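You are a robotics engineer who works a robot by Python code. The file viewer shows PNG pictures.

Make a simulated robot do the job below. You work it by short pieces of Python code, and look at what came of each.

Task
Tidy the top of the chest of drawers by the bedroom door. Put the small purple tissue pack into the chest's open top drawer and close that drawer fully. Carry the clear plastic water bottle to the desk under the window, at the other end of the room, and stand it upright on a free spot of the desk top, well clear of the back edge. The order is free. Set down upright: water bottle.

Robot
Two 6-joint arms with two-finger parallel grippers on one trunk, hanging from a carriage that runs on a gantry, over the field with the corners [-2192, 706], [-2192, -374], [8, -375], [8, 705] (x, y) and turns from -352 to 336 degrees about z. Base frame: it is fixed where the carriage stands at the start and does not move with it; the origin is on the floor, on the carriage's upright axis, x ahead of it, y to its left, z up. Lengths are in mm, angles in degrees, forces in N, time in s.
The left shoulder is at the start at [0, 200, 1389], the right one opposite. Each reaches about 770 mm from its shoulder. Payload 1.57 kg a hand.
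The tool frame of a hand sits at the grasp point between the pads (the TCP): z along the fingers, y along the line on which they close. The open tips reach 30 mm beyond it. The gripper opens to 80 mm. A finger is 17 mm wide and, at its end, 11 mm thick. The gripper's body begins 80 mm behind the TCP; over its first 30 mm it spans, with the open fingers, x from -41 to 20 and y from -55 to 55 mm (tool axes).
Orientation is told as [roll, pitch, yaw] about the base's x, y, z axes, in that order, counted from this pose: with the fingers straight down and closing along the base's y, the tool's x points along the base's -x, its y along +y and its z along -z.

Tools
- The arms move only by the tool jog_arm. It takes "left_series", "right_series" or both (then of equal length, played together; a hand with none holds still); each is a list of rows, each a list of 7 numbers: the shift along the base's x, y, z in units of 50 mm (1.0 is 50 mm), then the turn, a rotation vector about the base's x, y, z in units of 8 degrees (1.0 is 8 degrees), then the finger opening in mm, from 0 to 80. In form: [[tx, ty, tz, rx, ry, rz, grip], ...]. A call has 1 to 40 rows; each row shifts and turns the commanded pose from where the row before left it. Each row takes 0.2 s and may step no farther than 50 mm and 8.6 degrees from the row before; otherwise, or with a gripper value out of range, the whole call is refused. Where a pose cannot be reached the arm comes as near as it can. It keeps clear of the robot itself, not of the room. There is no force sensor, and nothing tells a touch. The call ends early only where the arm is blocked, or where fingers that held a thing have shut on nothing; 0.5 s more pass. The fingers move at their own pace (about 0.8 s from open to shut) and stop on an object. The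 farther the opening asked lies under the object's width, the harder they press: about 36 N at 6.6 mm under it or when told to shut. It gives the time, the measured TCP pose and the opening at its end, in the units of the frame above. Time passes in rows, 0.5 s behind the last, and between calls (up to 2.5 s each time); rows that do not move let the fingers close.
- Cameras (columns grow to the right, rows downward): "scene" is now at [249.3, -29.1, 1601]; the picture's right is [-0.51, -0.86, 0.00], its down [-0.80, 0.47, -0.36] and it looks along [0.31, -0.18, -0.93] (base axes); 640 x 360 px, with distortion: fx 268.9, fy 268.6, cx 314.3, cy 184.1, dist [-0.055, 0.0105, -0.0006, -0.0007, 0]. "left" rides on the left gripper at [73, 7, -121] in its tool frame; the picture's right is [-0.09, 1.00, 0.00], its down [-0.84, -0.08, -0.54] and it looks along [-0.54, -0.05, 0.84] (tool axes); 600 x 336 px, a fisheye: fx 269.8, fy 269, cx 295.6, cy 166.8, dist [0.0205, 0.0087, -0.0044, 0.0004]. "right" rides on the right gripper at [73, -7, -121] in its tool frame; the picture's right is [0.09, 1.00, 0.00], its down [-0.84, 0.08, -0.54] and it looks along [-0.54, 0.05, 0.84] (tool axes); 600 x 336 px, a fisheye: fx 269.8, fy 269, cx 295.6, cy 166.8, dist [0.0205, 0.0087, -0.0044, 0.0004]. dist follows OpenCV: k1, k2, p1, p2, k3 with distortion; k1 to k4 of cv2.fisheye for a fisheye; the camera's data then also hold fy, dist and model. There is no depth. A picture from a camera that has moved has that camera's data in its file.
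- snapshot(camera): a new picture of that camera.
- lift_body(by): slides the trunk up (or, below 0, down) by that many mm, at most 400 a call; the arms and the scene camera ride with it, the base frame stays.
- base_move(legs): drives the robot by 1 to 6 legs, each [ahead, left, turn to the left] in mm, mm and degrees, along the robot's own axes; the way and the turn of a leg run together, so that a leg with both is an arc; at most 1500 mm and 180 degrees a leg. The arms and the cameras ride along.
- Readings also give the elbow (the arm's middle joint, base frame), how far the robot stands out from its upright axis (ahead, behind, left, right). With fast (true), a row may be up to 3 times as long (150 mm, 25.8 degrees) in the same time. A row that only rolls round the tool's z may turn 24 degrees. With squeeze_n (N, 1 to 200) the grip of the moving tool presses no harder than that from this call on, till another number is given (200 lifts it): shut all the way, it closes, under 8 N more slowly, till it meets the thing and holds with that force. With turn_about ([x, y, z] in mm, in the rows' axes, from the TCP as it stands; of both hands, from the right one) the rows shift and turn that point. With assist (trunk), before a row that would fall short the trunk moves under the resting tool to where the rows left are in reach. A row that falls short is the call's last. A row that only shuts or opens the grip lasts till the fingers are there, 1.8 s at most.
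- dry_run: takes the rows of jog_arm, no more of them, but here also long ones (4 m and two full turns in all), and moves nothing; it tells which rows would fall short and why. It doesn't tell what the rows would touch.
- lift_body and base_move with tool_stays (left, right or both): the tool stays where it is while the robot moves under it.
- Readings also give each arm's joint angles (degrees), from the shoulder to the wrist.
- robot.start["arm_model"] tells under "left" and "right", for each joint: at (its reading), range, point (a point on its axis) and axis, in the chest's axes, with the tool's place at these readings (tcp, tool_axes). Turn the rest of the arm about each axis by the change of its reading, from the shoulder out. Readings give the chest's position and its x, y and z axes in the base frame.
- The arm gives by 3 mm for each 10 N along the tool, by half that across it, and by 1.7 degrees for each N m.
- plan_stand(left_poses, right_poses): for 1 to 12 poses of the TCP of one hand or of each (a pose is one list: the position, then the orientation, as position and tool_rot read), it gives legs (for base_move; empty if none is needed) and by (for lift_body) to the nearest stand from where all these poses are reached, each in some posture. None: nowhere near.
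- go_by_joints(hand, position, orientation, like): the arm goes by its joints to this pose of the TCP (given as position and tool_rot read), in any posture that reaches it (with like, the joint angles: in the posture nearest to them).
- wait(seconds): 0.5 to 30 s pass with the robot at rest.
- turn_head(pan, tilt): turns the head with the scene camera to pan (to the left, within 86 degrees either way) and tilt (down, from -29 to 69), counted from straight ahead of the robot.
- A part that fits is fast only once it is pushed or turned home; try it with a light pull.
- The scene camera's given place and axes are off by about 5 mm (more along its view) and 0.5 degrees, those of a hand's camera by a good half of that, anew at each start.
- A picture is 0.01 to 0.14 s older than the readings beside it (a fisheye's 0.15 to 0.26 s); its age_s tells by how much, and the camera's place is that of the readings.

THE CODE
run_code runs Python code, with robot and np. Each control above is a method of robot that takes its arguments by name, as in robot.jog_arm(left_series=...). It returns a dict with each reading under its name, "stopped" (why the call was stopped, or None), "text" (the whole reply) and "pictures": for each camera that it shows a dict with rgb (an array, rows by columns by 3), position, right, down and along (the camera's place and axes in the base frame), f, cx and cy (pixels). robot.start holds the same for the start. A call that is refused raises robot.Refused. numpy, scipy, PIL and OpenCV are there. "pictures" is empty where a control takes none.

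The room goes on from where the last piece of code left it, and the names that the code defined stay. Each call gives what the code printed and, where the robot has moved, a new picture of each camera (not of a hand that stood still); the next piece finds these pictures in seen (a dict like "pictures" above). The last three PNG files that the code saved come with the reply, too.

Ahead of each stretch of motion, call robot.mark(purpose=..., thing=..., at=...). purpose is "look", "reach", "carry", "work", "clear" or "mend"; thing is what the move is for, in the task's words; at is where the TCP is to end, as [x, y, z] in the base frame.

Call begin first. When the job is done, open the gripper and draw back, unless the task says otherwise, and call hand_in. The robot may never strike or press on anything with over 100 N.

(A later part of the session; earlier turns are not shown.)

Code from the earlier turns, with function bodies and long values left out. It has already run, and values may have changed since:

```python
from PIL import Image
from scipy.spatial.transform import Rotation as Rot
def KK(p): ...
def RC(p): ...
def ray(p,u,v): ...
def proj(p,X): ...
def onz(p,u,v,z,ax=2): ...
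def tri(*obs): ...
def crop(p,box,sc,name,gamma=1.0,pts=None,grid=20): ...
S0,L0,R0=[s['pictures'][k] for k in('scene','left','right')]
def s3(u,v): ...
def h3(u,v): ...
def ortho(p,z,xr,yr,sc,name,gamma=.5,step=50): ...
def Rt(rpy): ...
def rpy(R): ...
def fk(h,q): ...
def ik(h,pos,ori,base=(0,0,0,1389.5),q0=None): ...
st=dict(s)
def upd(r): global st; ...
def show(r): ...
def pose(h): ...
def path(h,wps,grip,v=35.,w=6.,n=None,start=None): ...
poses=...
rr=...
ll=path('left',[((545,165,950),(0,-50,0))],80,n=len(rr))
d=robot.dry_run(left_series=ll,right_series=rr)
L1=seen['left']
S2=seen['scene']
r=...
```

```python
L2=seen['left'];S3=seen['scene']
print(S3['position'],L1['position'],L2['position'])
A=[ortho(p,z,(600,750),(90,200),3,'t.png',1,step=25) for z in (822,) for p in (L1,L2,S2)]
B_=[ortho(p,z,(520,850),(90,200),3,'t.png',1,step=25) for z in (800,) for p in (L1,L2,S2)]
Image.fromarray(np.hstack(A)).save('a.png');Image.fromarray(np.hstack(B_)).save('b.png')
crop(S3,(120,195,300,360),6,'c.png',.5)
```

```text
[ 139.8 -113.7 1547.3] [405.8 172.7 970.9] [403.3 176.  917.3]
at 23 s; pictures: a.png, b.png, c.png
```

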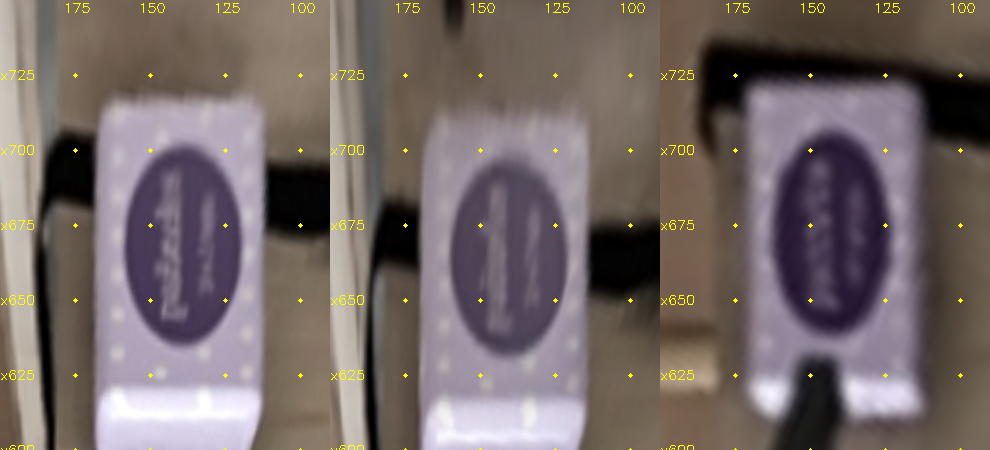

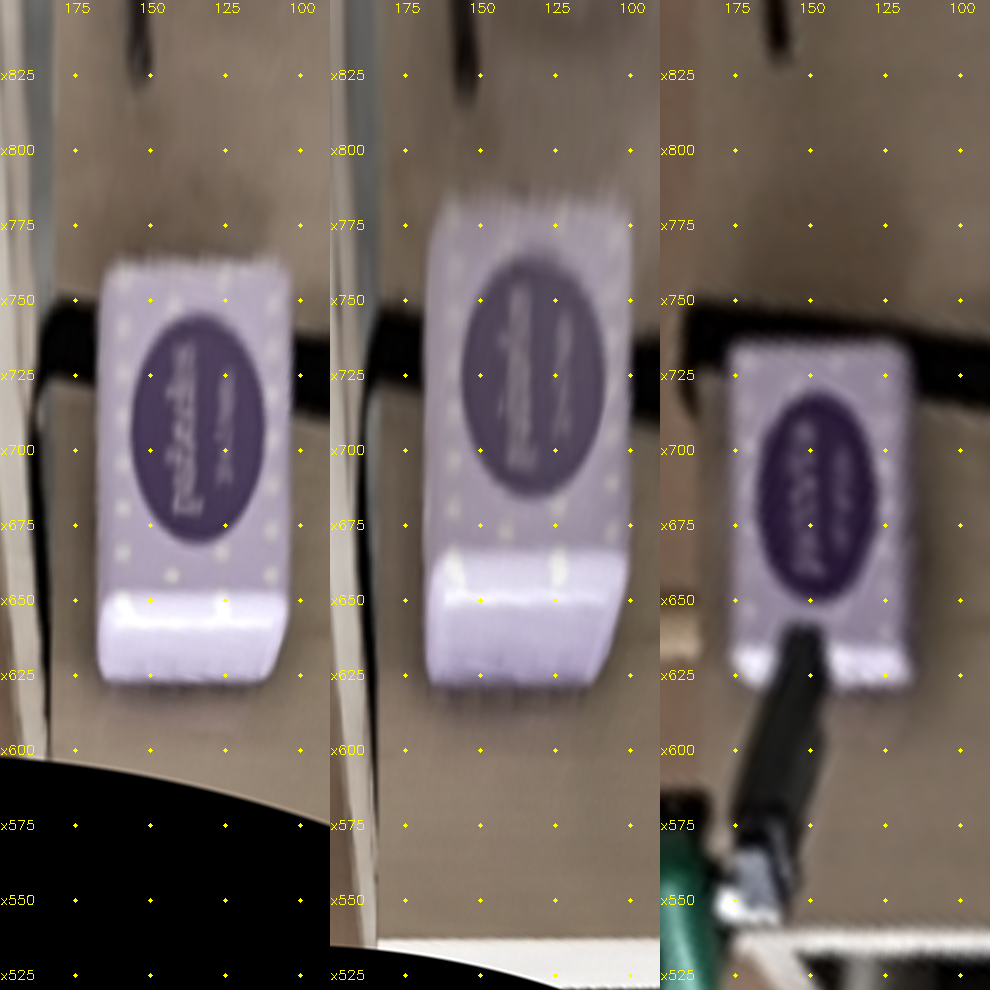

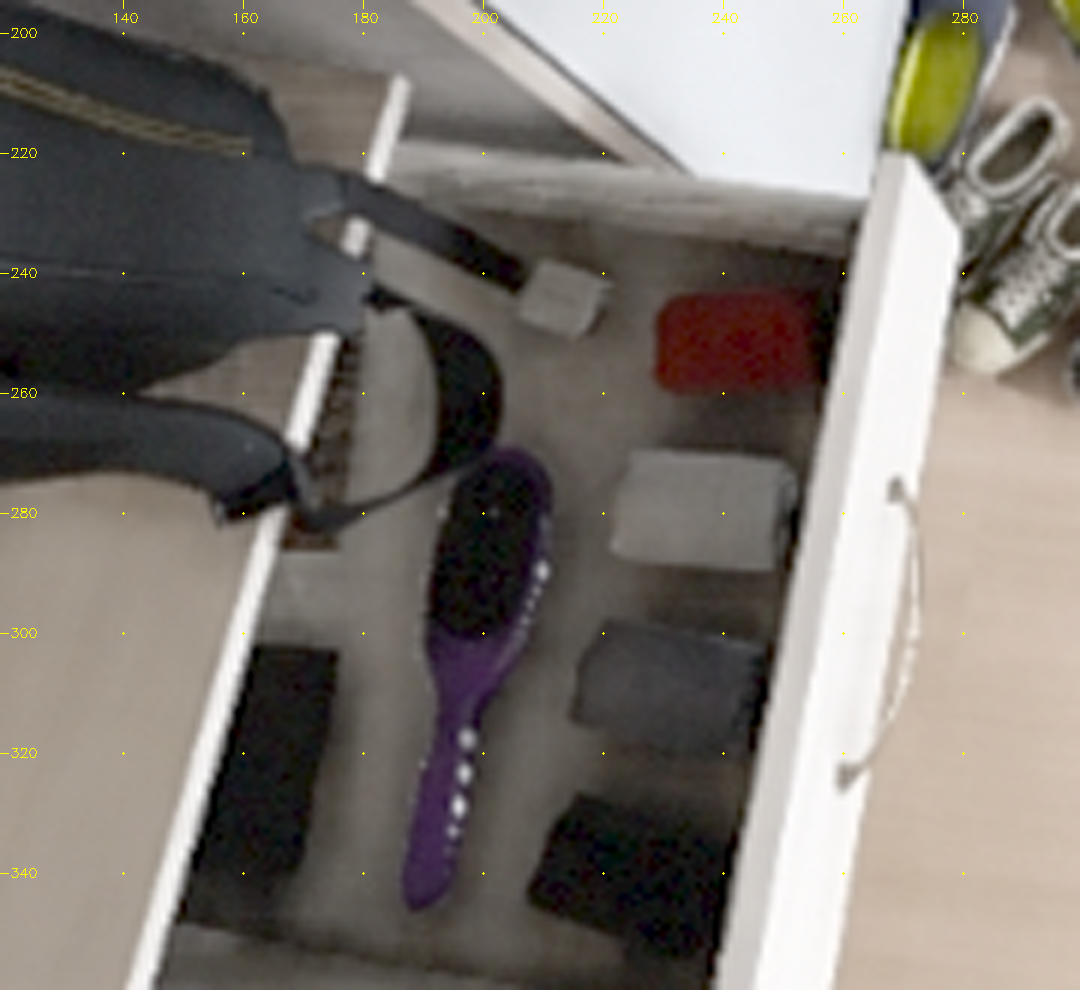

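```python
for n,a,b in [('chest FR',(334.5,165),(186,206.7)),('handle L',(298.5,284.5),(260.3,323.7)),('handle R',(334,263),(268.7,276)),('front top R outer',(375,228),(270.5,220.3)),('brush tip',(246,244.5),(189,346)),('charger',(319,202),(213,244)),('white sock far-left',(299.5,234.5),(221.3,286.5)),('white far right',(310.5,227),(224.5,269.5)),('white centre',(312,239),(236.5,279)),('red far-left',(321,222.5),(229,258.5)),('black corner',(263,212.5),(175.5,302.7)),('strap end',(317,196),(206,240)),('strap loop',(300,211),(200.5,269)),('strap kink',(281.5,201),(171,283))]:
    print(n,tri((S0,*a),(S3,*b)))
for z,nm in ((670,'a.png'),(775,'b.png')):
    Image.fromarray(np.vstack([ortho(p,z,(250,600),(-320,220),1.7,'t.png',.5) for p in (S2,S3)])).save(nm)
crop(seen['right'],(470,0,600,90),8,'c.png',.6)
```

```text
chest FR (array([ 545.8, -283. ,  789.4]), [0.5, 0.5])
handle L (array([284.4,  10. , 665.1]), [0.7, 0.7])
handle R (array([ 283.6, -126.8,  671.7]), [1.6, 1.6])
front top R outer (array([ 305.5, -296.3,  715. ]), [2.8, 2.8])
brush tip (array([503.4, 112. , 607.6]), [1.6, 1.6])
charger (array([ 512.4, -206.7,  595.1]), [1.1, 1.1])
white sock far-left (array([428.9, -75.2, 653.9]), [1.0, 1.0])
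white far right (array([ 437.6, -125.9,  632. ]), [2.8, 2.8])
white centre (array([ 396.1, -105.7,  623.9]), [1.2, 1.2])
red far-left (array([ 429.1, -163.9,  642.9]), [0.4, 0.4])
black corner (array([586.3,   0.7, 595.8]), [2.1, 2.1])
strap end (array([ 537.7, -214.1,  599.6]), [3.6, 3.6])
strap loop (array([ 493.6, -116.4,  689.8]), [1.8, 1.8])
strap kink (array([523.5, -70.6, 790.5]), [0.7, 0.7])
at 23 s; pictures: t.png, b.png, c.png
```

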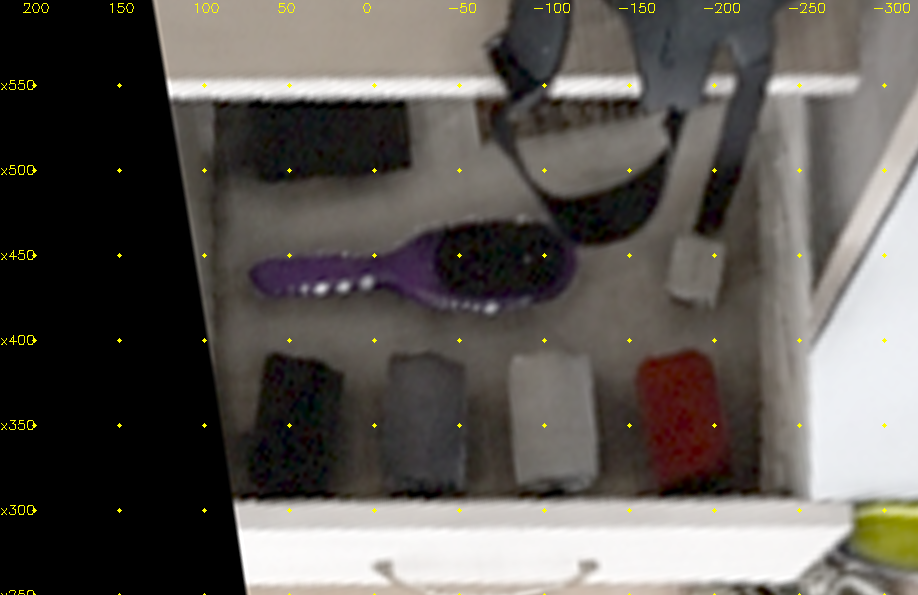

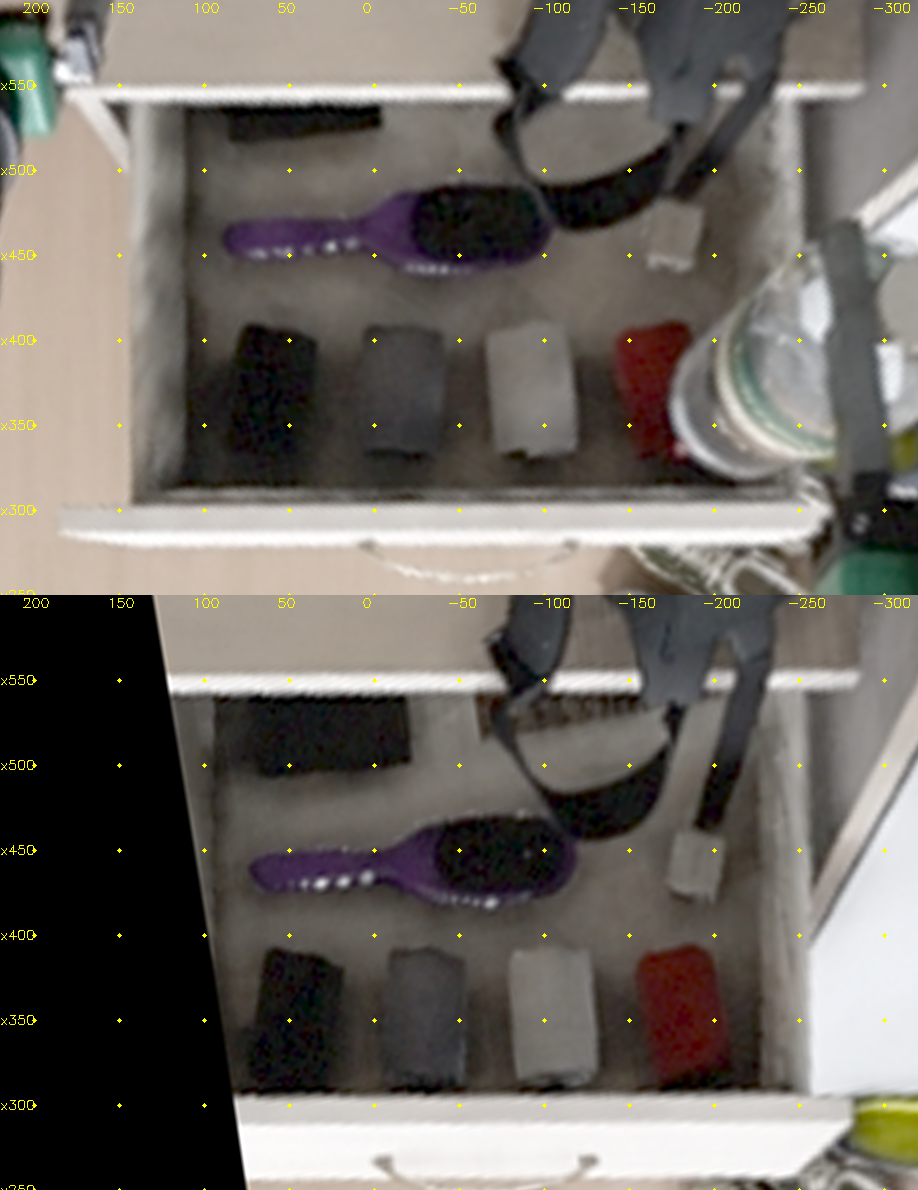

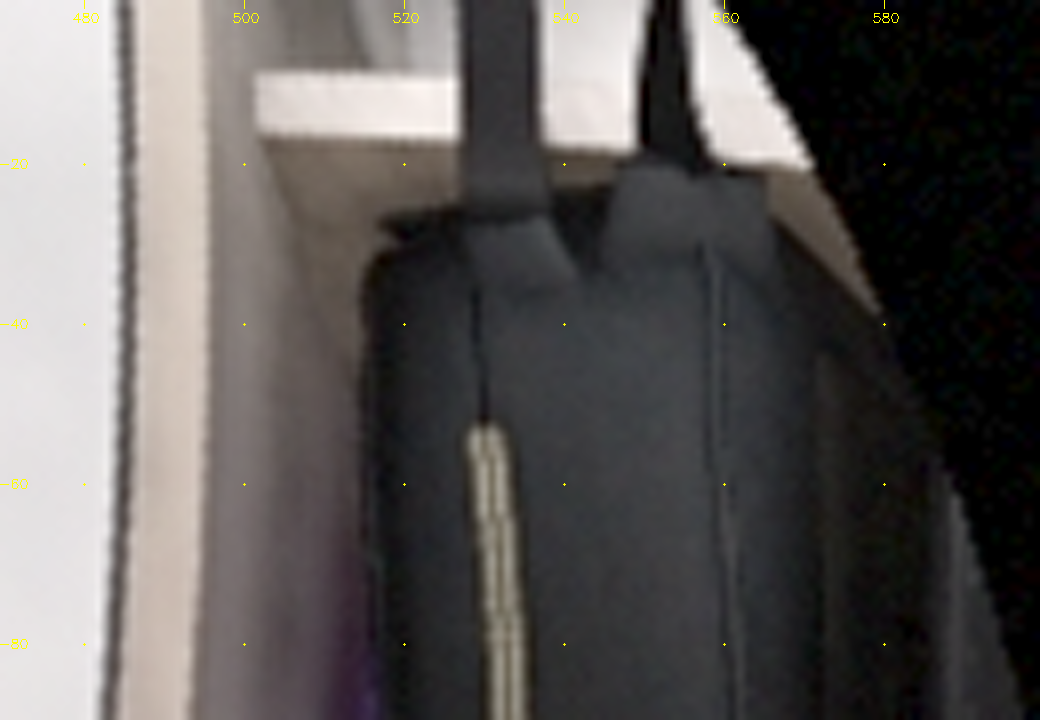

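```python
base=(8.6,99.8,-51.7,1335.3)
q=None
for p,o in [((622,142,866),(0,-40,0)),((653,141,831),(0,-38,0)),((645,141,855),(0,-39,0)),((530,95,865),(0,-44,-30)),((415,-25,825),(0,-50,-70)),((400,-48,760),(0,-40,-82)),((396,-50,686),(0,-38,-84)),((396,-50,675),(0,-38,-84))]:
    a=ik('left',p,o,base,q);q=a[0];print('   ',p,o,a[0],a[1],a[2])
ll=path('left',[((618,143,870),(0,-41,0)),((653,141,831.5),(0,-38,0))],80,v=22)
d=robot.dry_run(left_series=ll);print(len(ll),d['text'])
if 'every row' in d['text']:
    robot.mark(purpose='reach',thing='purple tissue pack',at=[653,141,831.5])
    r=upd(robot.jog_arm(left_series=ll));show(r)
```

```text
(622, 142, 866) (0, -40, 0) [ 37.3   9.1   0.   86.2 -11.1 -55.   17.3] 7.3 [ 244.  203. 1042.]
    (653, 141, 831) (0, -38, 0) [ 38.4  18.3   0.   67.7 -10.8 -49.2  17.6] 0.0 [ 289.  194. 1058.]
    (645, 141, 855) (0, -39, 0) [ 38.   15.2   0.   77.6 -10.5 -55.   16.8] 0.1 [ 274.  197. 1052.]
    (530, 95, 865) (0, -44, -30) [ 39.3  -6.9   0.  103.8  14.8 -55.  -21.4] 0.9 [ 162.  224. 1031.]
    (415, -25, 825) (0, -50, -70) [ 27.3 -10.    0.   93.1  43.7 -52.4 -63.5] 0.0 [ 147.  232. 1031.]
    (400, -48, 760) (0, -40, -82) [ 20.8   0.2   0.   72.9  39.1 -52.5 -69.8] 0.0 [ 195.  206. 1033.]
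    (396, -50, 686) (0, -38, -84) [ 19.6  14.8   0.   31.   58.2 -34.7 -98.1] 0.0 [ 258.  165. 1051.]
    (396, -50, 675) (0, -38, -84) [  19.2   21.6    0.    14.4   72.2  -29.9 -114.4] 3.6 [ 285.  147. 1066.]
10 left hand would fall short: row 3, 4 (row 3: joint 5 at its end (1 is at the shoulder); short by 9.0 mm and 1.0 degrees; another posture of the arm reaches the last pose; with assist the robot looks for a place from which the rows are in reach)
at 23 s; pictures: scene
```

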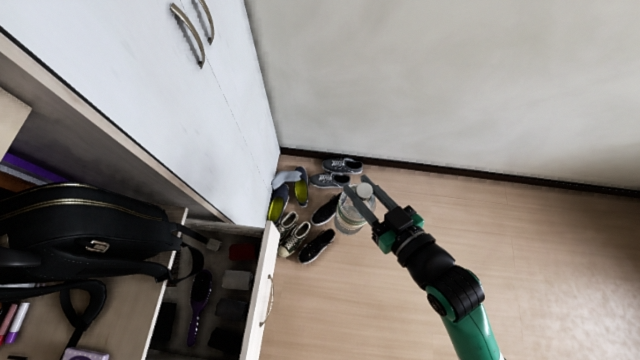

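```python
ll=path('left',[((618,143,868),(0,-44.5,0)),((653,141,831.5),(0,-38,0))],80,v=22)
d=robot.dry_run(left_series=ll);print(len(ll),d['text'])
if 'every row' in d['text']:
    robot.mark(purpose='reach',thing='purple tissue pack',at=[653,141,831.5])
    r=upd(robot.jog_arm(left_series=ll));show(r)
```

```text
10 every row is in reach
time_s: 25.6
left_position: [651.9, 140.3, 834.4]
left_tool_rot: [0.0, -37.7, -0.1]
left_opening: 79.8
left_joint angles: [38.3, 18.1, 0.0, 69.0, -10.5, -50.7, 17.3]
left_elbow: [287.4, 194.4, 1055.2]
right_position: [69.4, -297.8, 1056.2]
right_tool_rot: [-0.1, -70.2, -51.2]
right_opening: 30.2
right_joint angles: [-0.3, -21.6, 0.0, 142.4, -0.1, -50.7, 0.0]
right_elbow: [-197.6, 40.1, 1040.2]
left joints allow a turn about the tool's z of: [190.0, -150.0]
trunk travel left (down, up): [-494.0, 142.0]
robot x, y, heading: [9.2, 102.2, -51.6]
stands out: [422.0, 142.0, 581.0, 263.0]
chest position: [8.2, 100.0, 1335.4]
chest axes: [[0.6196, -0.7849, -0.0005], [0.7849, 0.6196, -0.0001], [0.0004, -0.0003, 1.0]]
head pan, tilt: [-30.6, 68.8]
at 26 s; pictures: scene, left
```

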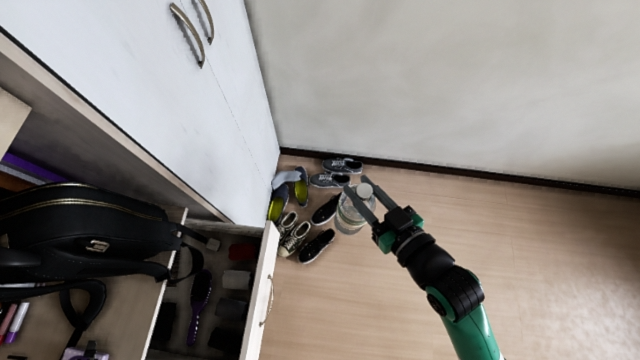

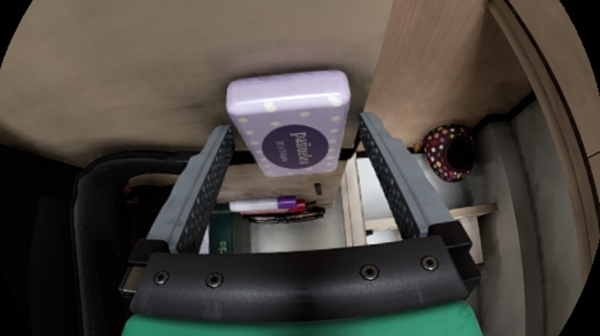

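```python
L3=seen['left']
print(tri((L3,295,144),(L1,270,62.5)),onz(L3,288,73,800))
r=upd(robot.jog_arm(left_series=[[.04,-.01,-.06,0,0,0,70],[0,0,0,0,0,0,0]],squeeze_n=14));show(r)
```

```text
(array([680. , 139.3, 814.2]), [2.1, 2.1]) [623.5 142.6 800. ]
time_s: 26.6
left_position: [652.6, 139.5, 835.6]
left_tool_rot: [0.0, -37.9, -0.1]
left_opening: 71.2
left_joint angles: [38.3, 18.1, 0.0, 69.0, -10.4, -50.5, 17.1]
left_elbow: [287.3, 195.3, 1058.4]
right_position: [69.7, -298.1, 1056.5]
right_tool_rot: [-0.2, -70.3, -51.3]
right_opening: 30.2
right_joint angles: [-0.3, -21.5, 0.0, 142.6, -0.1, -50.9, 0.0]
right_elbow: [-196.3, 39.5, 1040.5]
left joints allow a turn about the tool's z of: [190.0, -150.0]
trunk travel left (down, up): [-495.0, 141.0]
robot x, y, heading: [9.5, 102.2, -51.6]
stands out: [419.0, 142.0, 579.0, 263.0]
chest position: [8.6, 99.8, 1335.0]
chest axes: [[0.6195, -0.785, -0.0002], [0.785, 0.6195, -0.0001], [0.0002, -0.0001, 1.0]]
head pan, tilt: [-30.6, 68.8]
stopped in row 2 (left hand): the arm was blocked; the commanded pose is now the measured one
at 27 s; pictures: scene, left
```

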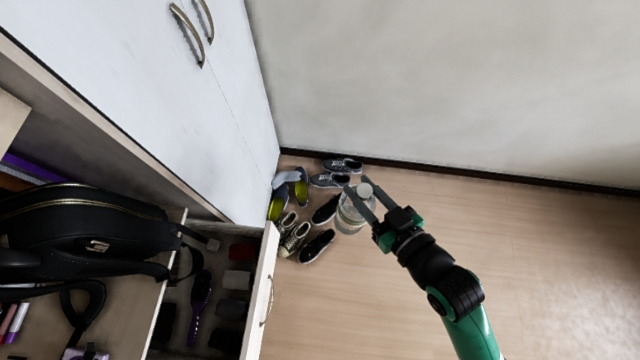

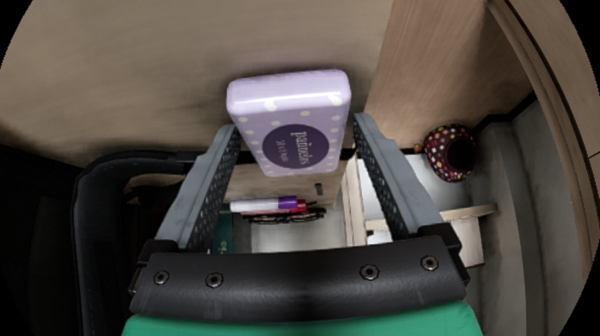

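```python
L4=seen['left']
cam={**L3,'position':np.array([73,7,-121.]),'right':[-.09,1,0],'down':[-.84,-.08,-.54],'along':[-.54,-.05,.84]}
p,R=pose('left')
for u,v,y in [(231,124.5,-40),(235,148,-40),(360,113,40),(359,137,40)]:
    t=onz(cam,u,v,y,1);print(t,p+R@t)
print(L4['position'])
crop(L4,(190,50,410,200),6,'a.png',.8,grid=10)
crop(seen['scene'],(30,300,170,360),8,'b.png',.7,grid=10)
```

```text
[  9.4 -40.   34.1] [666.1  99.5 802.9]
[ -6.3 -40.   31.4] [676.9  99.5 814.7]
[12.6 40.  27.3] [659.5 179.5 806.4]
[-4.4 40.  28.9] [673.8 179.5 815.5]
[519.4 147.8 885.3]
at 27 s; pictures: a.png, b.png
```

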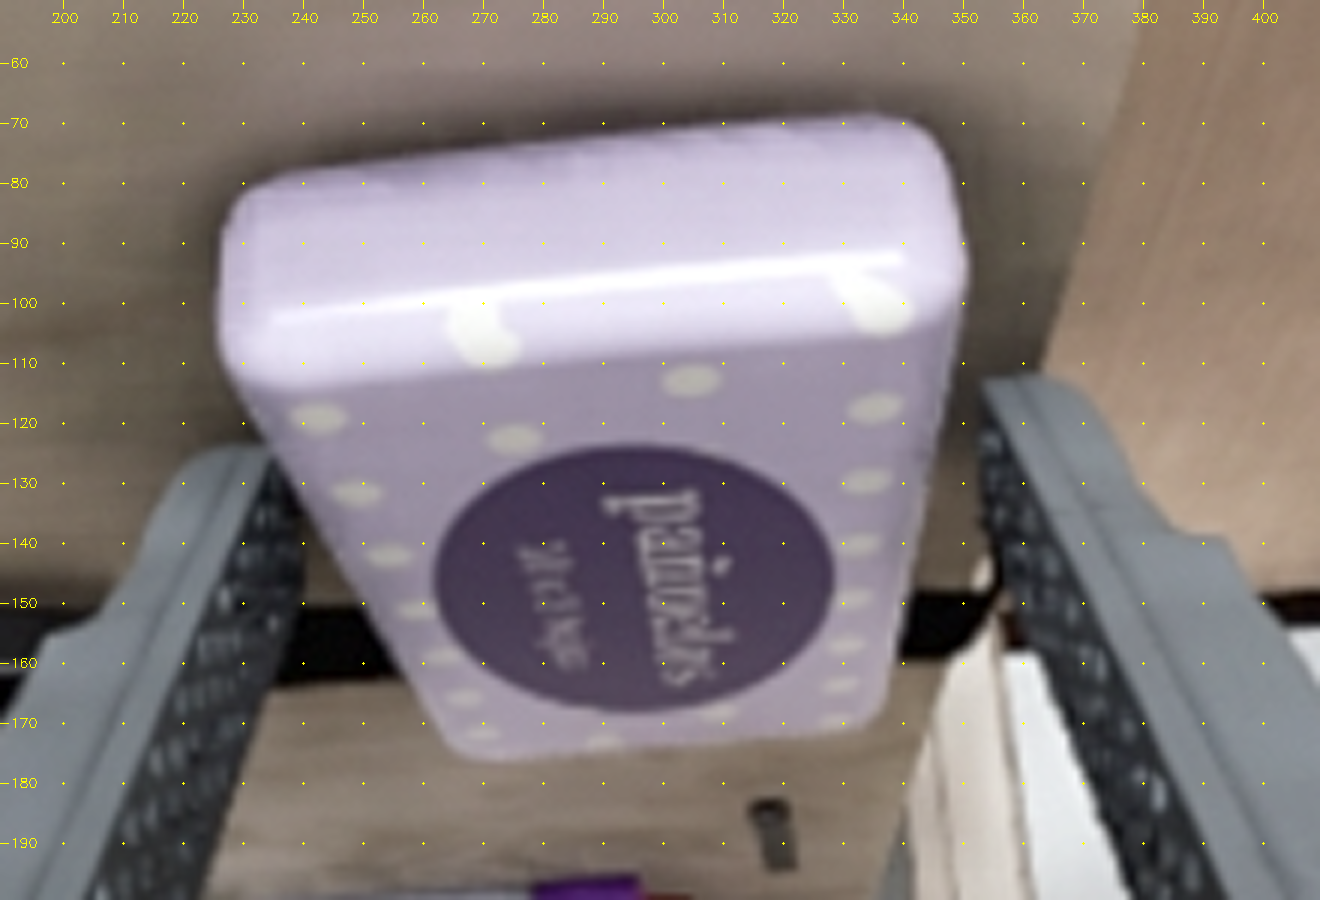

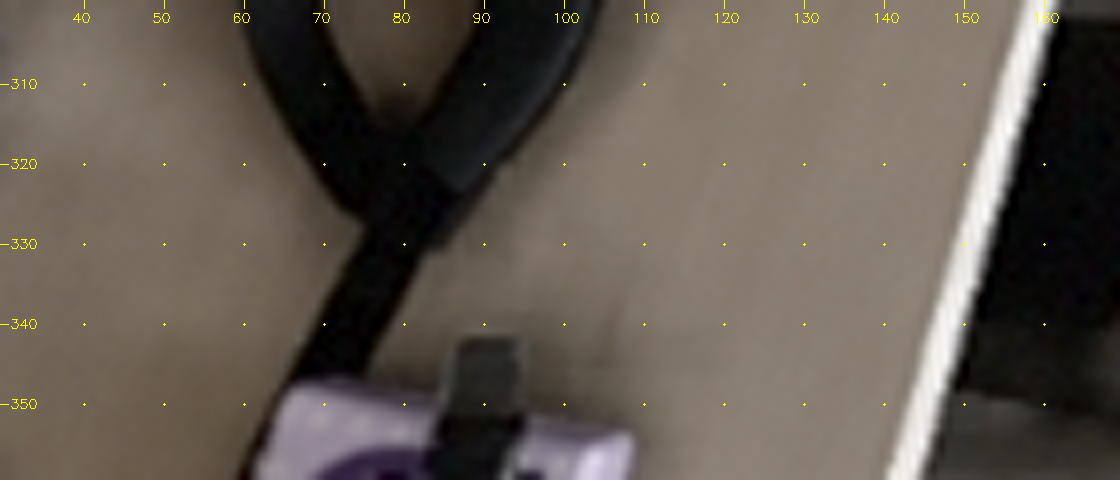

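```python
r=upd(robot.jog_arm(left_series=[[0,0,.03,0,0,0,66],[0,0,0,0,0,0,0]],squeeze_n=14));show(r)
```

```text
time_s: 31.5
left_position: [653.1, 141.6, 837.2]
left_tool_rot: [0.1, -38.4, -0.4]
left_opening: 11.6
left_joint angles: [38.3, 17.8, 0.0, 69.8, -10.7, -50.6, 17.2]
left_elbow: [284.7, 198.0, 1056.1]
right_position: [69.9, -298.1, 1056.3]
right_tool_rot: [-0.2, -70.3, -51.3]
right_opening: 30.2
right_joint angles: [-0.3, -21.6, 0.0, 142.4, -0.1, -50.7, 0.0]
right_elbow: [-199.9, 38.7, 1039.9]
left joints allow a turn about the tool's z of: [190.0, -150.0]
trunk travel left (down, up): [-495.0, 141.0]
robot x, y, heading: [9.3, 102.2, -51.6]
stands out: [396.0, 142.0, 561.0, 263.0]
chest position: [8.7, 99.8, 1335.3]
chest axes: [[0.6196, -0.7849, 0.0], [0.7849, 0.6196, 0.0002], [-0.0001, -0.0001, 1.0]]
head pan, tilt: [-30.6, 68.8]
at 32 s; pictures: scene, left
```

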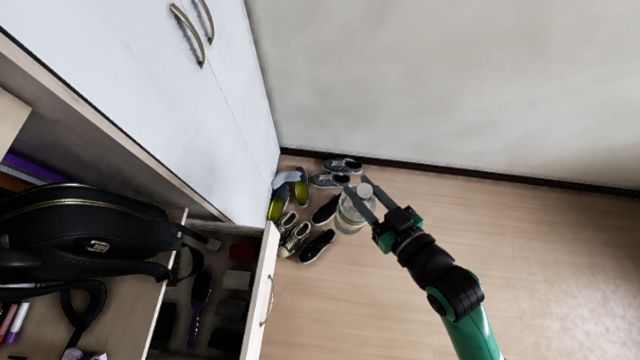

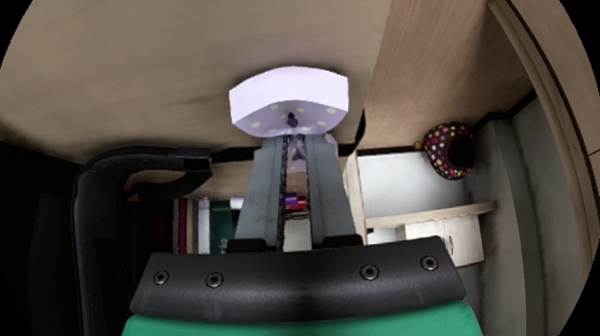

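```python
robot.mark(purpose='mend',thing='purple tissue pack',at=[653,141,837])
r=upd(robot.jog_arm(left_series=[[0,0,0,0,0,0,g] for g in (20,29,38)]));print(r['stopped'],r['left_position'],r['left_opening'])
crop(robot.snapshot(camera='left')['pictures']['left'],(190,40,410,200),5,'a.png',1,grid=10)
```

```text
None [651.2, 139.9, 837.1] 37.8
at 34 s; pictures: scene, left, a.png
```

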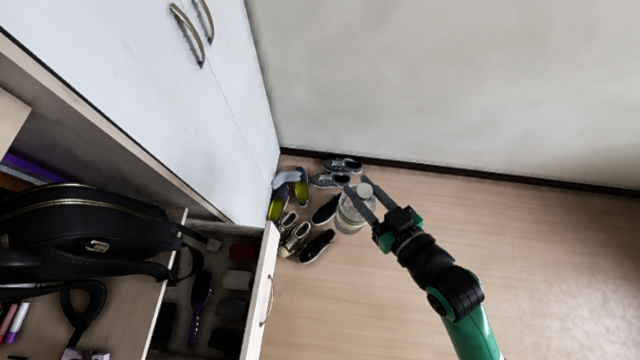

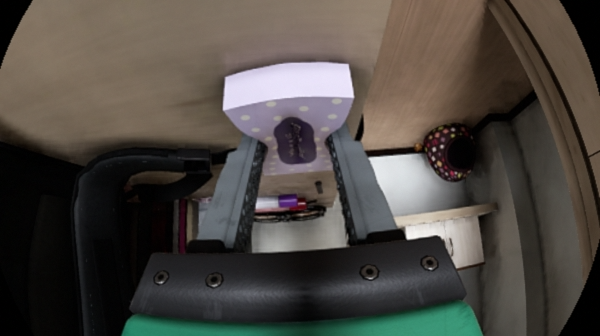

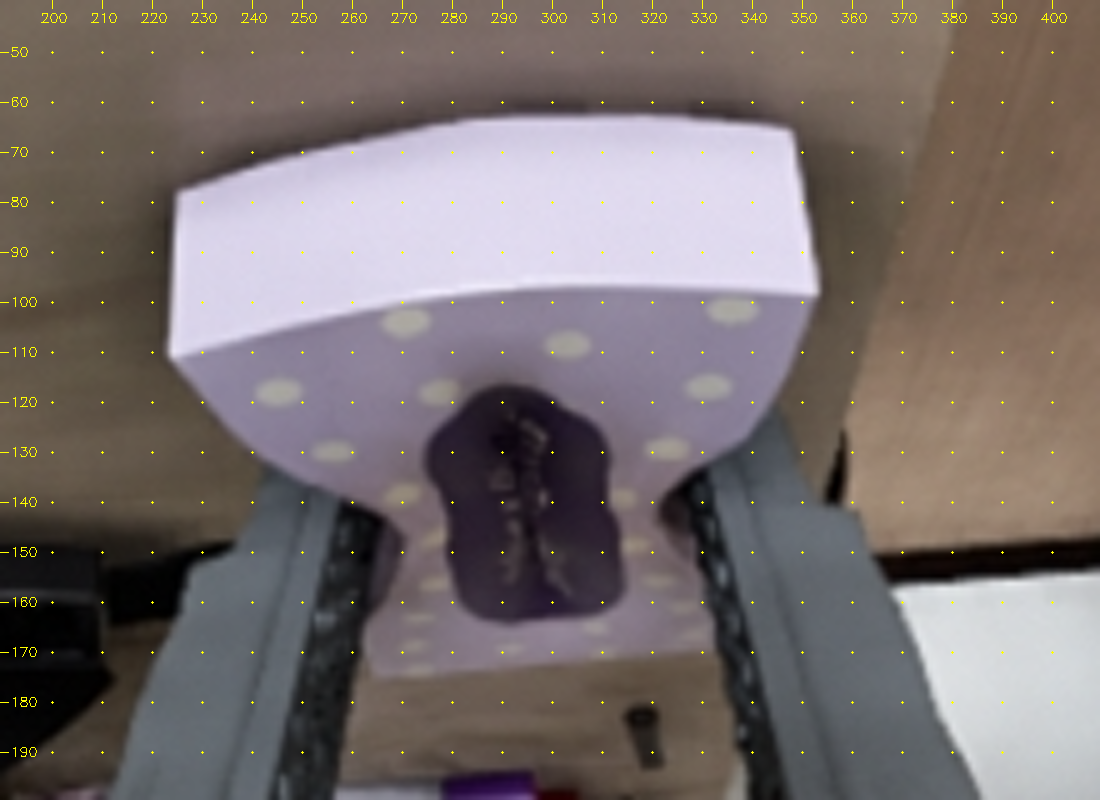

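```python
r=robot.snapshot(camera='left');print(r['time_s'] if 'time_s' in r else r['text'])
crop(r['pictures']['left'],(190,40,410,200),5,'a.png',.8,grid=10)
```

```text
taken
at 38 s; pictures: a.png
```

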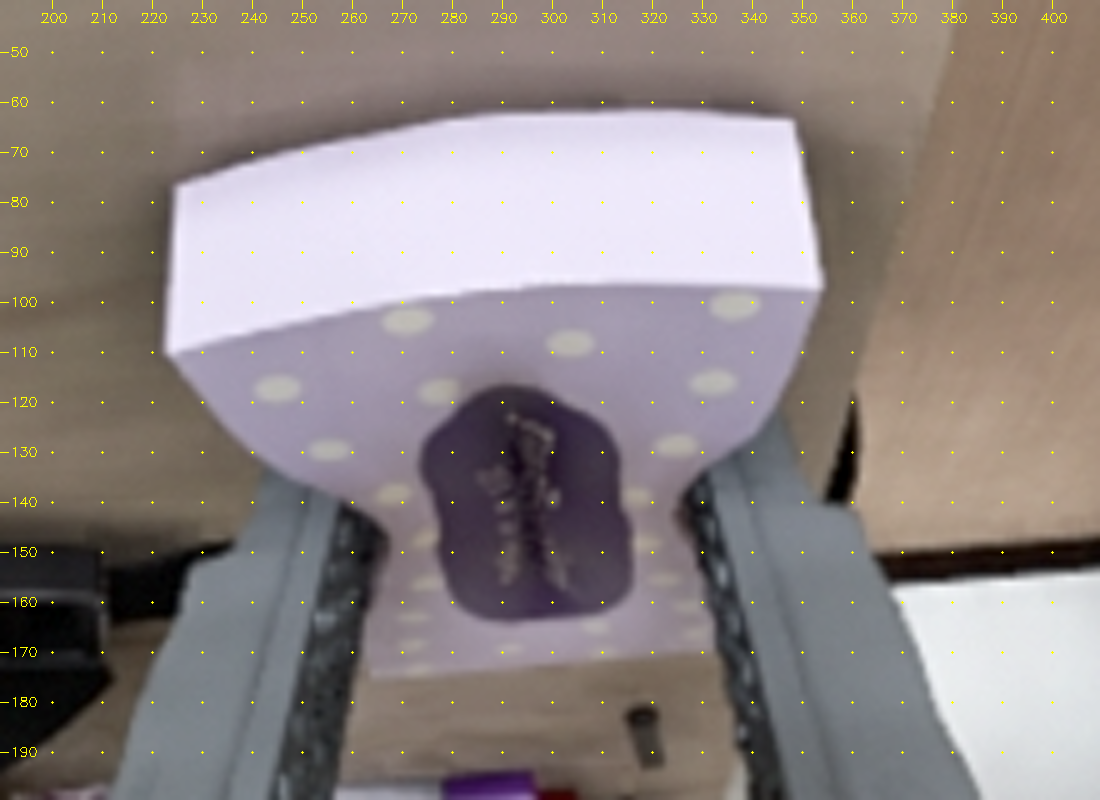

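```python
robot.mark(purpose='carry',thing='purple tissue pack',at=[396,-50,692])
ll=[[0,0,0,0,0,0,28]]+path('left',[((640,138,864),(0,-42,-1))],28,v=12)
r=upd(robot.jog_arm(left_series=ll));print(r['stopped'],r['left_position'],r['left_tool_rot'],r['left_opening'])
```

```text
None [641.2, 137.2, 863.4] [0.0, -42.1, -1.0] 27.7
at 41 s; pictures: scene, left
```

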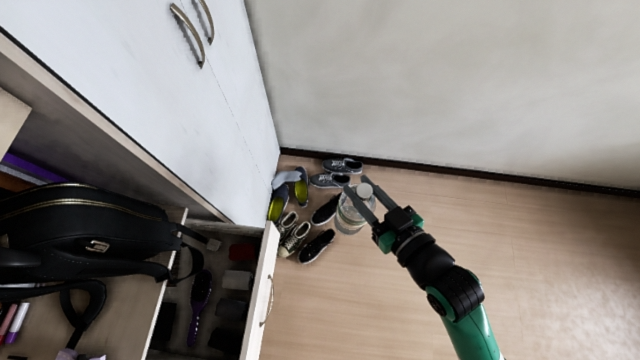

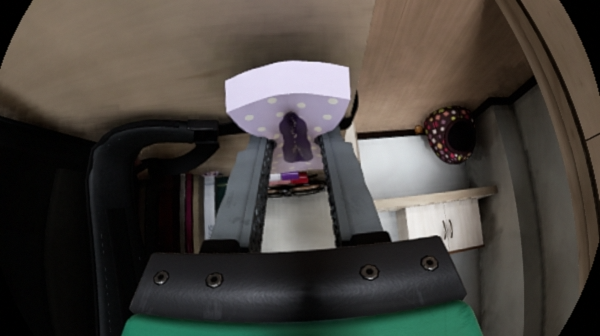

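```python
ll=path('left',[((560,112,872),(0,-47,-18)),((465,55,858),(0,-49,-48)),((410,-15,810),(0,-48,-76)),((395,-38,745),(0,-39,-84))],28,v=30,w=6)
d=robot.dry_run(left_series=ll);print(len(ll),d['text'])
if 'every row' in d['text']:
    r=upd(robot.jog_arm(left_series=ll));show(r)
```

```text
18 left hand would fall short: row 12 (row 12: joint 5 at its end (1 is at the shoulder); short by 21.0 mm and 7.0 degrees; another posture of the arm reaches the last pose; with assist the robot looks for a place from which the rows are in reach)
at 41 s; pictures: scene
```

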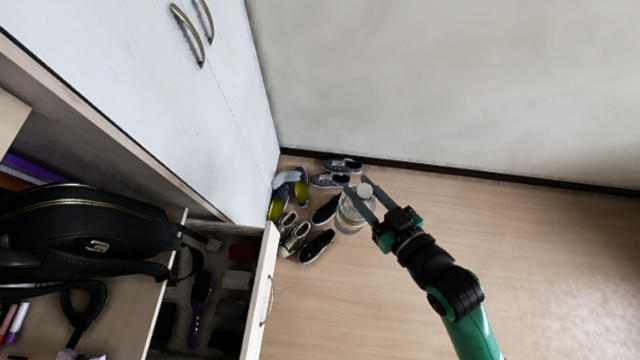

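```python
def chk(h,rows,base):
    p,R=pose(h);q=st[h+'_joint angles']
    for w in rows:
        p=p+np.array(w[:3])*50;R=Rot.from_rotvec(np.radians(np.array(w[3:6])*8)).as_matrix()@R
        a=ik(h,p,rpy(R),base,q);q=a[0];print(p,rpy(R),q,a[1],'cam',p+R@[73,7 if h=='left' else -7,-121])
ll=path('left',[((560,112,872),(0,-47,-16)),((470,50,856),(0,-49,-42)),((420,-18,805),(0,-48,-67)),((397,-39,742),(0,-41,-82))],28,v=30,w=6)
chk('left',ll,base)
d=robot.dry_run(left_series=ll);print(len(ll),d['text'])
if 'every row' in d['text']:
    r=upd(robot.jog_arm(left_series=ll));show(r)
```

```text
[636.2 136.1 864.3] [ -0.  -42.5  -1.8] [ 37.2  11.4   0.   83.1 -10.7 -53.3  15.9] 0.0 cam [501.  147.4 904.3]
[621.6 132.7 866.6] [ -0.1 -43.5  -4.1] [ 37.    7.9   0.   87.7  -9.  -53.   13.2] 0.0 cam [486.2 149.6 904.2]
[598.2 126.1 869.7] [ -0.1 -45.1  -8.2] [ 36.6   2.7   0.   94.   -6.1 -52.    8.7] 0.0 cam [463.4 152.8 903.4]
[572.3 117.1 871.7] [ -0.  -46.5 -13.3] [ 36.2  -2.5   0.   99.5  -2.  -50.4   2.8] 0.0 cam [439.5 155.7 902. ]
[549.  106.8 871.8] [  0.  -47.3 -18.6] [ 36.   -6.6   0.  103.2   2.8 -49.3  -3.7] 0.0 cam [420.  157.6 900.1]
[527.   94.6 869.8] [ -0.  -47.9 -24.1] [ 35.5  -9.9   0.  105.5   8.  -48.2 -10.7] 0.0 cam [403.2 157.7 896.8]
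[506.4  80.8 866.4] [ -0.1 -48.4 -29.8] [ 34.9 -12.5   0.  106.6  13.4 -47.2 -17.9] 0.0 cam [389.4 156.1 892. ]
[487.8  66.3 861.8] [ -0.1 -48.8 -35.5] [ 34.1 -14.3   0.  106.7  18.8 -46.6 -25.2] 0.0 cam [378.8 153.  886.6]
[471.7  51.7 856.6] [ -0.  -49.  -41.3] [ 33.3 -15.2   0.  106.   23.8 -46.7 -32.3] 0.0 cam [371.8 148.9 880.9]
[458.   36.2 849.8] [  0.1 -49.  -47.1] [ 32.  -15.1   0.  104.3  28.2 -47.2 -38.8] 0.0 cam [368.2 142.8 874.1]
[445.8  18.9 839.8] [  0.1 -48.9 -52.9] [ 30.3 -14.2   0.  101.2  32.1 -47.4 -45. ] 0.0 cam [367.2 134.  864.4]
[434.9   2.1 827.3] [  0.1 -48.6 -58.6] [ 28.6 -12.6   0.   97.   36.  -47.6 -51.3] 0.0 cam [368.2 124.4 852.5]
[425.  -12.1 813.1] [  0.  -48.3 -64.1] [ 27.3 -10.6   0.   91.9  39.8 -48.1 -58. ] 0.0 cam [370.6 115.9 839.2]
[415.9 -22.3 797.4] [  0.  -47.6 -69.5] [ 26.5  -8.3   0.   86.3  43.1 -48.9 -65. ] 0.0 cam [373.8 109.9 825.1]
[407.6 -30.5 777.6] [  0.2 -45.5 -74.7] [ 25.2  -5.3   0.   79.7  44.1 -49.6 -70.2] 0.0 cam [377.7 103.9 810.3]
[401.4 -35.9 758.4] [  0.2 -43.1 -78.8] [ 23.9  -2.2   0.   73.1  44.  -49.6 -74. ] 0.0 cam [381.7  98.8 796.9]
[398.1 -38.3 746.2] [  0.1 -41.5 -81.2] [ 23.1  -0.1   0.   68.5  43.9 -49.4 -76.4] 0.0 cam [384.3  96.  788.4]
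[397. -39. 742.] [ -0. -41. -82.] [ 22.8   0.6   0.   66.8  43.9 -49.2 -77.3] 0.0 cam [385.2  95.1 785.4]
18 every row is in reach
time_s: 45.0
left_position: [397.0, -37.9, 742.0]
left_tool_rot: [0.2, -41.0, -82.1]
left_opening: 27.3
left_joint angles: [23.0, 0.5, 0.0, 67.0, 43.7, -49.5, -77.3]
left_elbow: [198.4, 205.2, 1033.6]
right_position: [69.8, -298.1, 1056.3]
right_tool_rot: [-0.2, -70.3, -51.3]
right_opening: 30.2
right_joint angles: [-0.3, -21.6, 0.0, 142.4, -0.1, -50.7, 0.0]
right_elbow: [-200.0, 40.9, 1040.6]
left joints allow a turn about the tool's z of: [90.0, -250.0]
trunk travel left (down, up): [-495.0, 141.0]
robot x, y, heading: [9.3, 102.2, -51.6]
stands out: [383.0, 142.0, 351.0, 263.0]
chest position: [8.6, 99.8, 1335.3]
chest axes: [[0.6196, -0.7849, -0.0001], [0.7849, 0.6196, 0.0], [0.0, -0.0001, 1.0]]
head pan, tilt: [-30.6, 68.8]
at 45 s; pictures: scene, left
```

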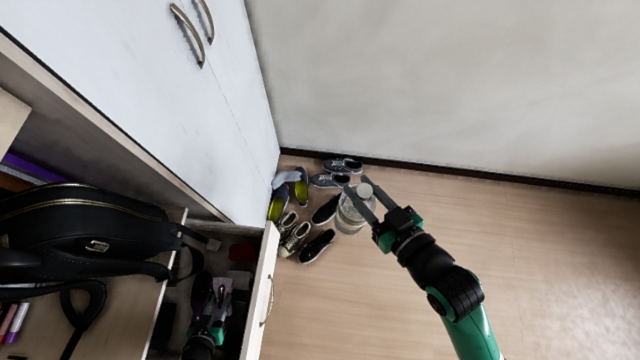

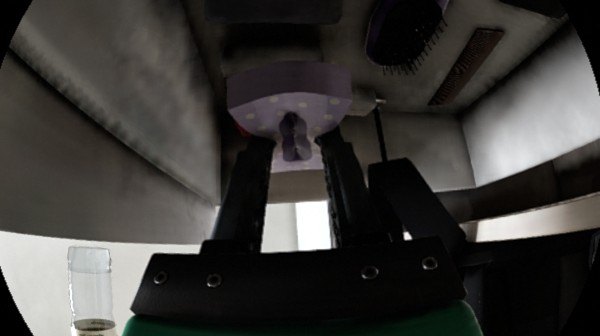

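```python
L5=seen['left']
crop(L5,(170,0,520,260),4,'a.png',.45,grid=20)
crop(seen['scene'],(120,195,300,360),6,'b.png',.5)
print('charger',tri((S0,319,202),(S3,213,244),(L5,363,103)))
print('strap end',tri((S0,317,196),(S3,206,240),(L5,377,108)))
print('comb end',tri((S3,175.5,286),(L5,476,29)))
```

```text
charger (array([ 507. , -204.5,  611.7]), [1.7, 1.5, 0.2])
strap end (array([ 531.3, -212.1,  615.1]), [4.0, 3.7, 1.8])
comb end (array([597.6, -54.1, 600.7]), [3.6, 3.6])
at 45 s; pictures: a.png, b.png
```

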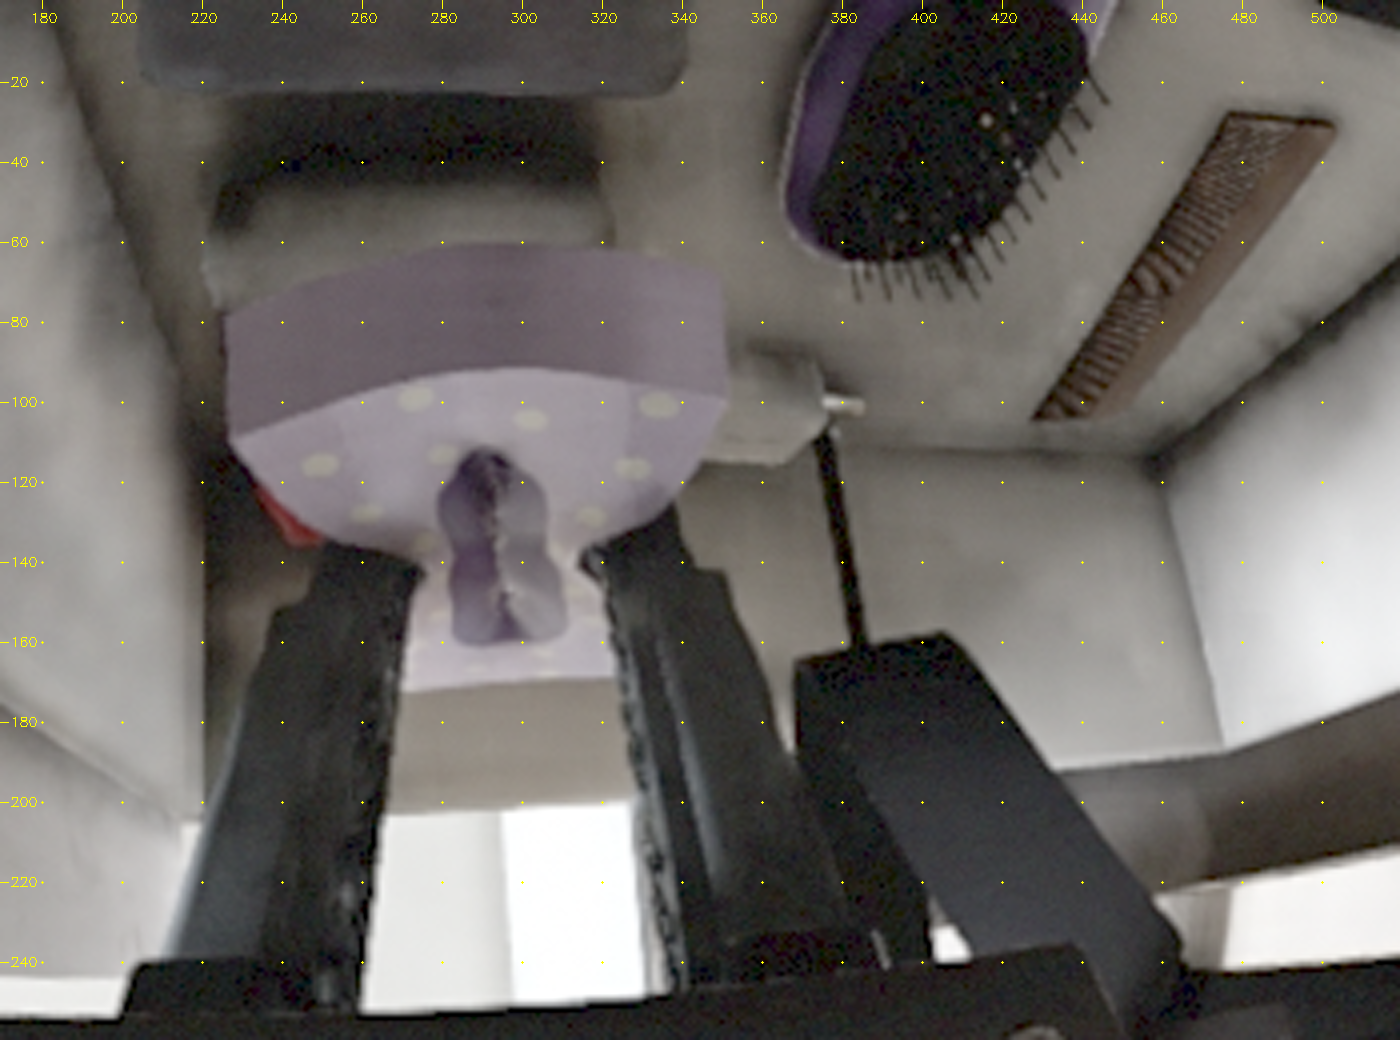

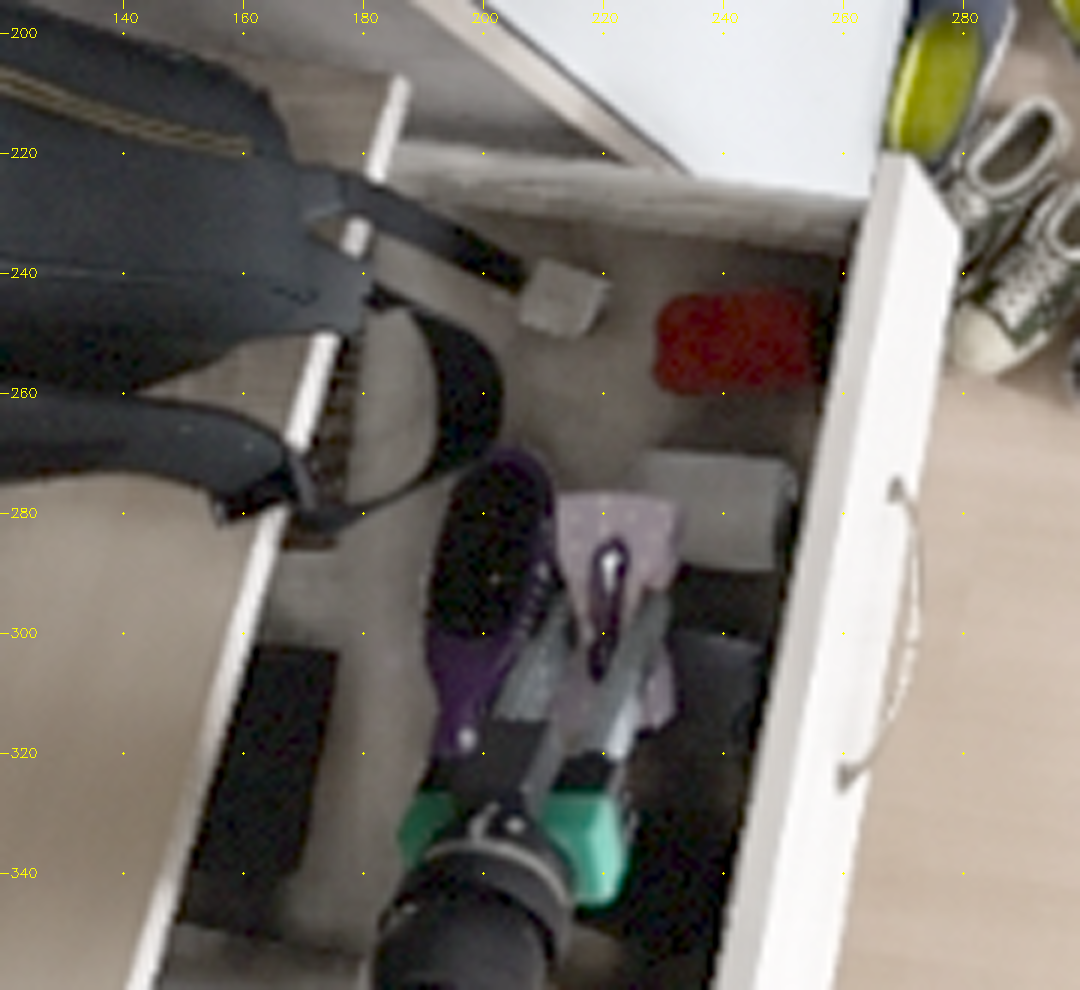

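```python
o,d=ray(L5,275,22.5);n=np.array([d[2],-d[1]]);n/=np.linalg.norm(n);n*=np.sign(n[1])
for H in (35,40,45,50,55):
    c=np.array([-15,601+H/2]);print(H,round(n@(o[1:]-c)-np.hypot(28*n[0],H/2*n[1]),1))
print([onz(L5,u,v,635) for u,v in [(204,8),(342,8),(221,62),(323,60)]])
for z in(690,682,676): print(ik('left',(390,-39,z),(0,-38,-83),base,st['left_joint angles']))
print('drawer front top inner',onz(L5,190,243.5,305,0),onz(L5,60,243,305,0),onz(L5,215,205,316,0))
```

```text
35 8.6
40 6.0
45 3.3
50 0.5
55 -2.3
[array([339.9, -25.8, 635. ]), array([435.1, -27.7, 635. ]), array([342.1, -87.9, 635. ]), array([430.8, -88.5, 635. ])]
(array([ 20.7,   9.2,   0. ,  41.7,  52.5, -37.7, -91.1]), 0.0, array([ 235.,  182., 1042.]), array([373.,  98., 867.]))
(array([ 20.7,  12. ,   0. ,  34.2,  57.7, -35. , -97.5]), 0.0, array([ 247.,  174., 1046.]), array([373.,  98., 859.]))
(array([  20.7,   15.4,    0. ,   25.8,   64.3,  -32.6, -105.4]), 0.0, array([ 262.,  165., 1052.]), array([373.,  98., 853.]))
drawer front top inner [ 305.  -147.8  783.6] [305.   15.6 787.8] [ 316.  -207.1  738.8]
at 45 s; pictures: none, as the robot has not moved
```

```python
robot.mark(purpose='carry',thing='purple tissue pack',at=[388,-39,687])
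ll=path('left',[((388,-39,687),(0,-38.5,-83))],28,v=16)+[[0,0,0,0,0,0,28]]+[[0,0,0,0,0,0,g] for g in (48,68)]
r=upd(robot.jog_arm(left_series=ll));print(r['stopped'],r['left_position'],r['left_tool_rot'],r['left_opening'],r['left_joint angles'])
```

```text
None [387.4, -38.8, 687.2] [0.0, -38.6, -83.0] 67.8 [20.7, 9.7, 0.0, 39.5, 55.2, -36.7, -94.3]
at 48 s; pictures: scene, left
```

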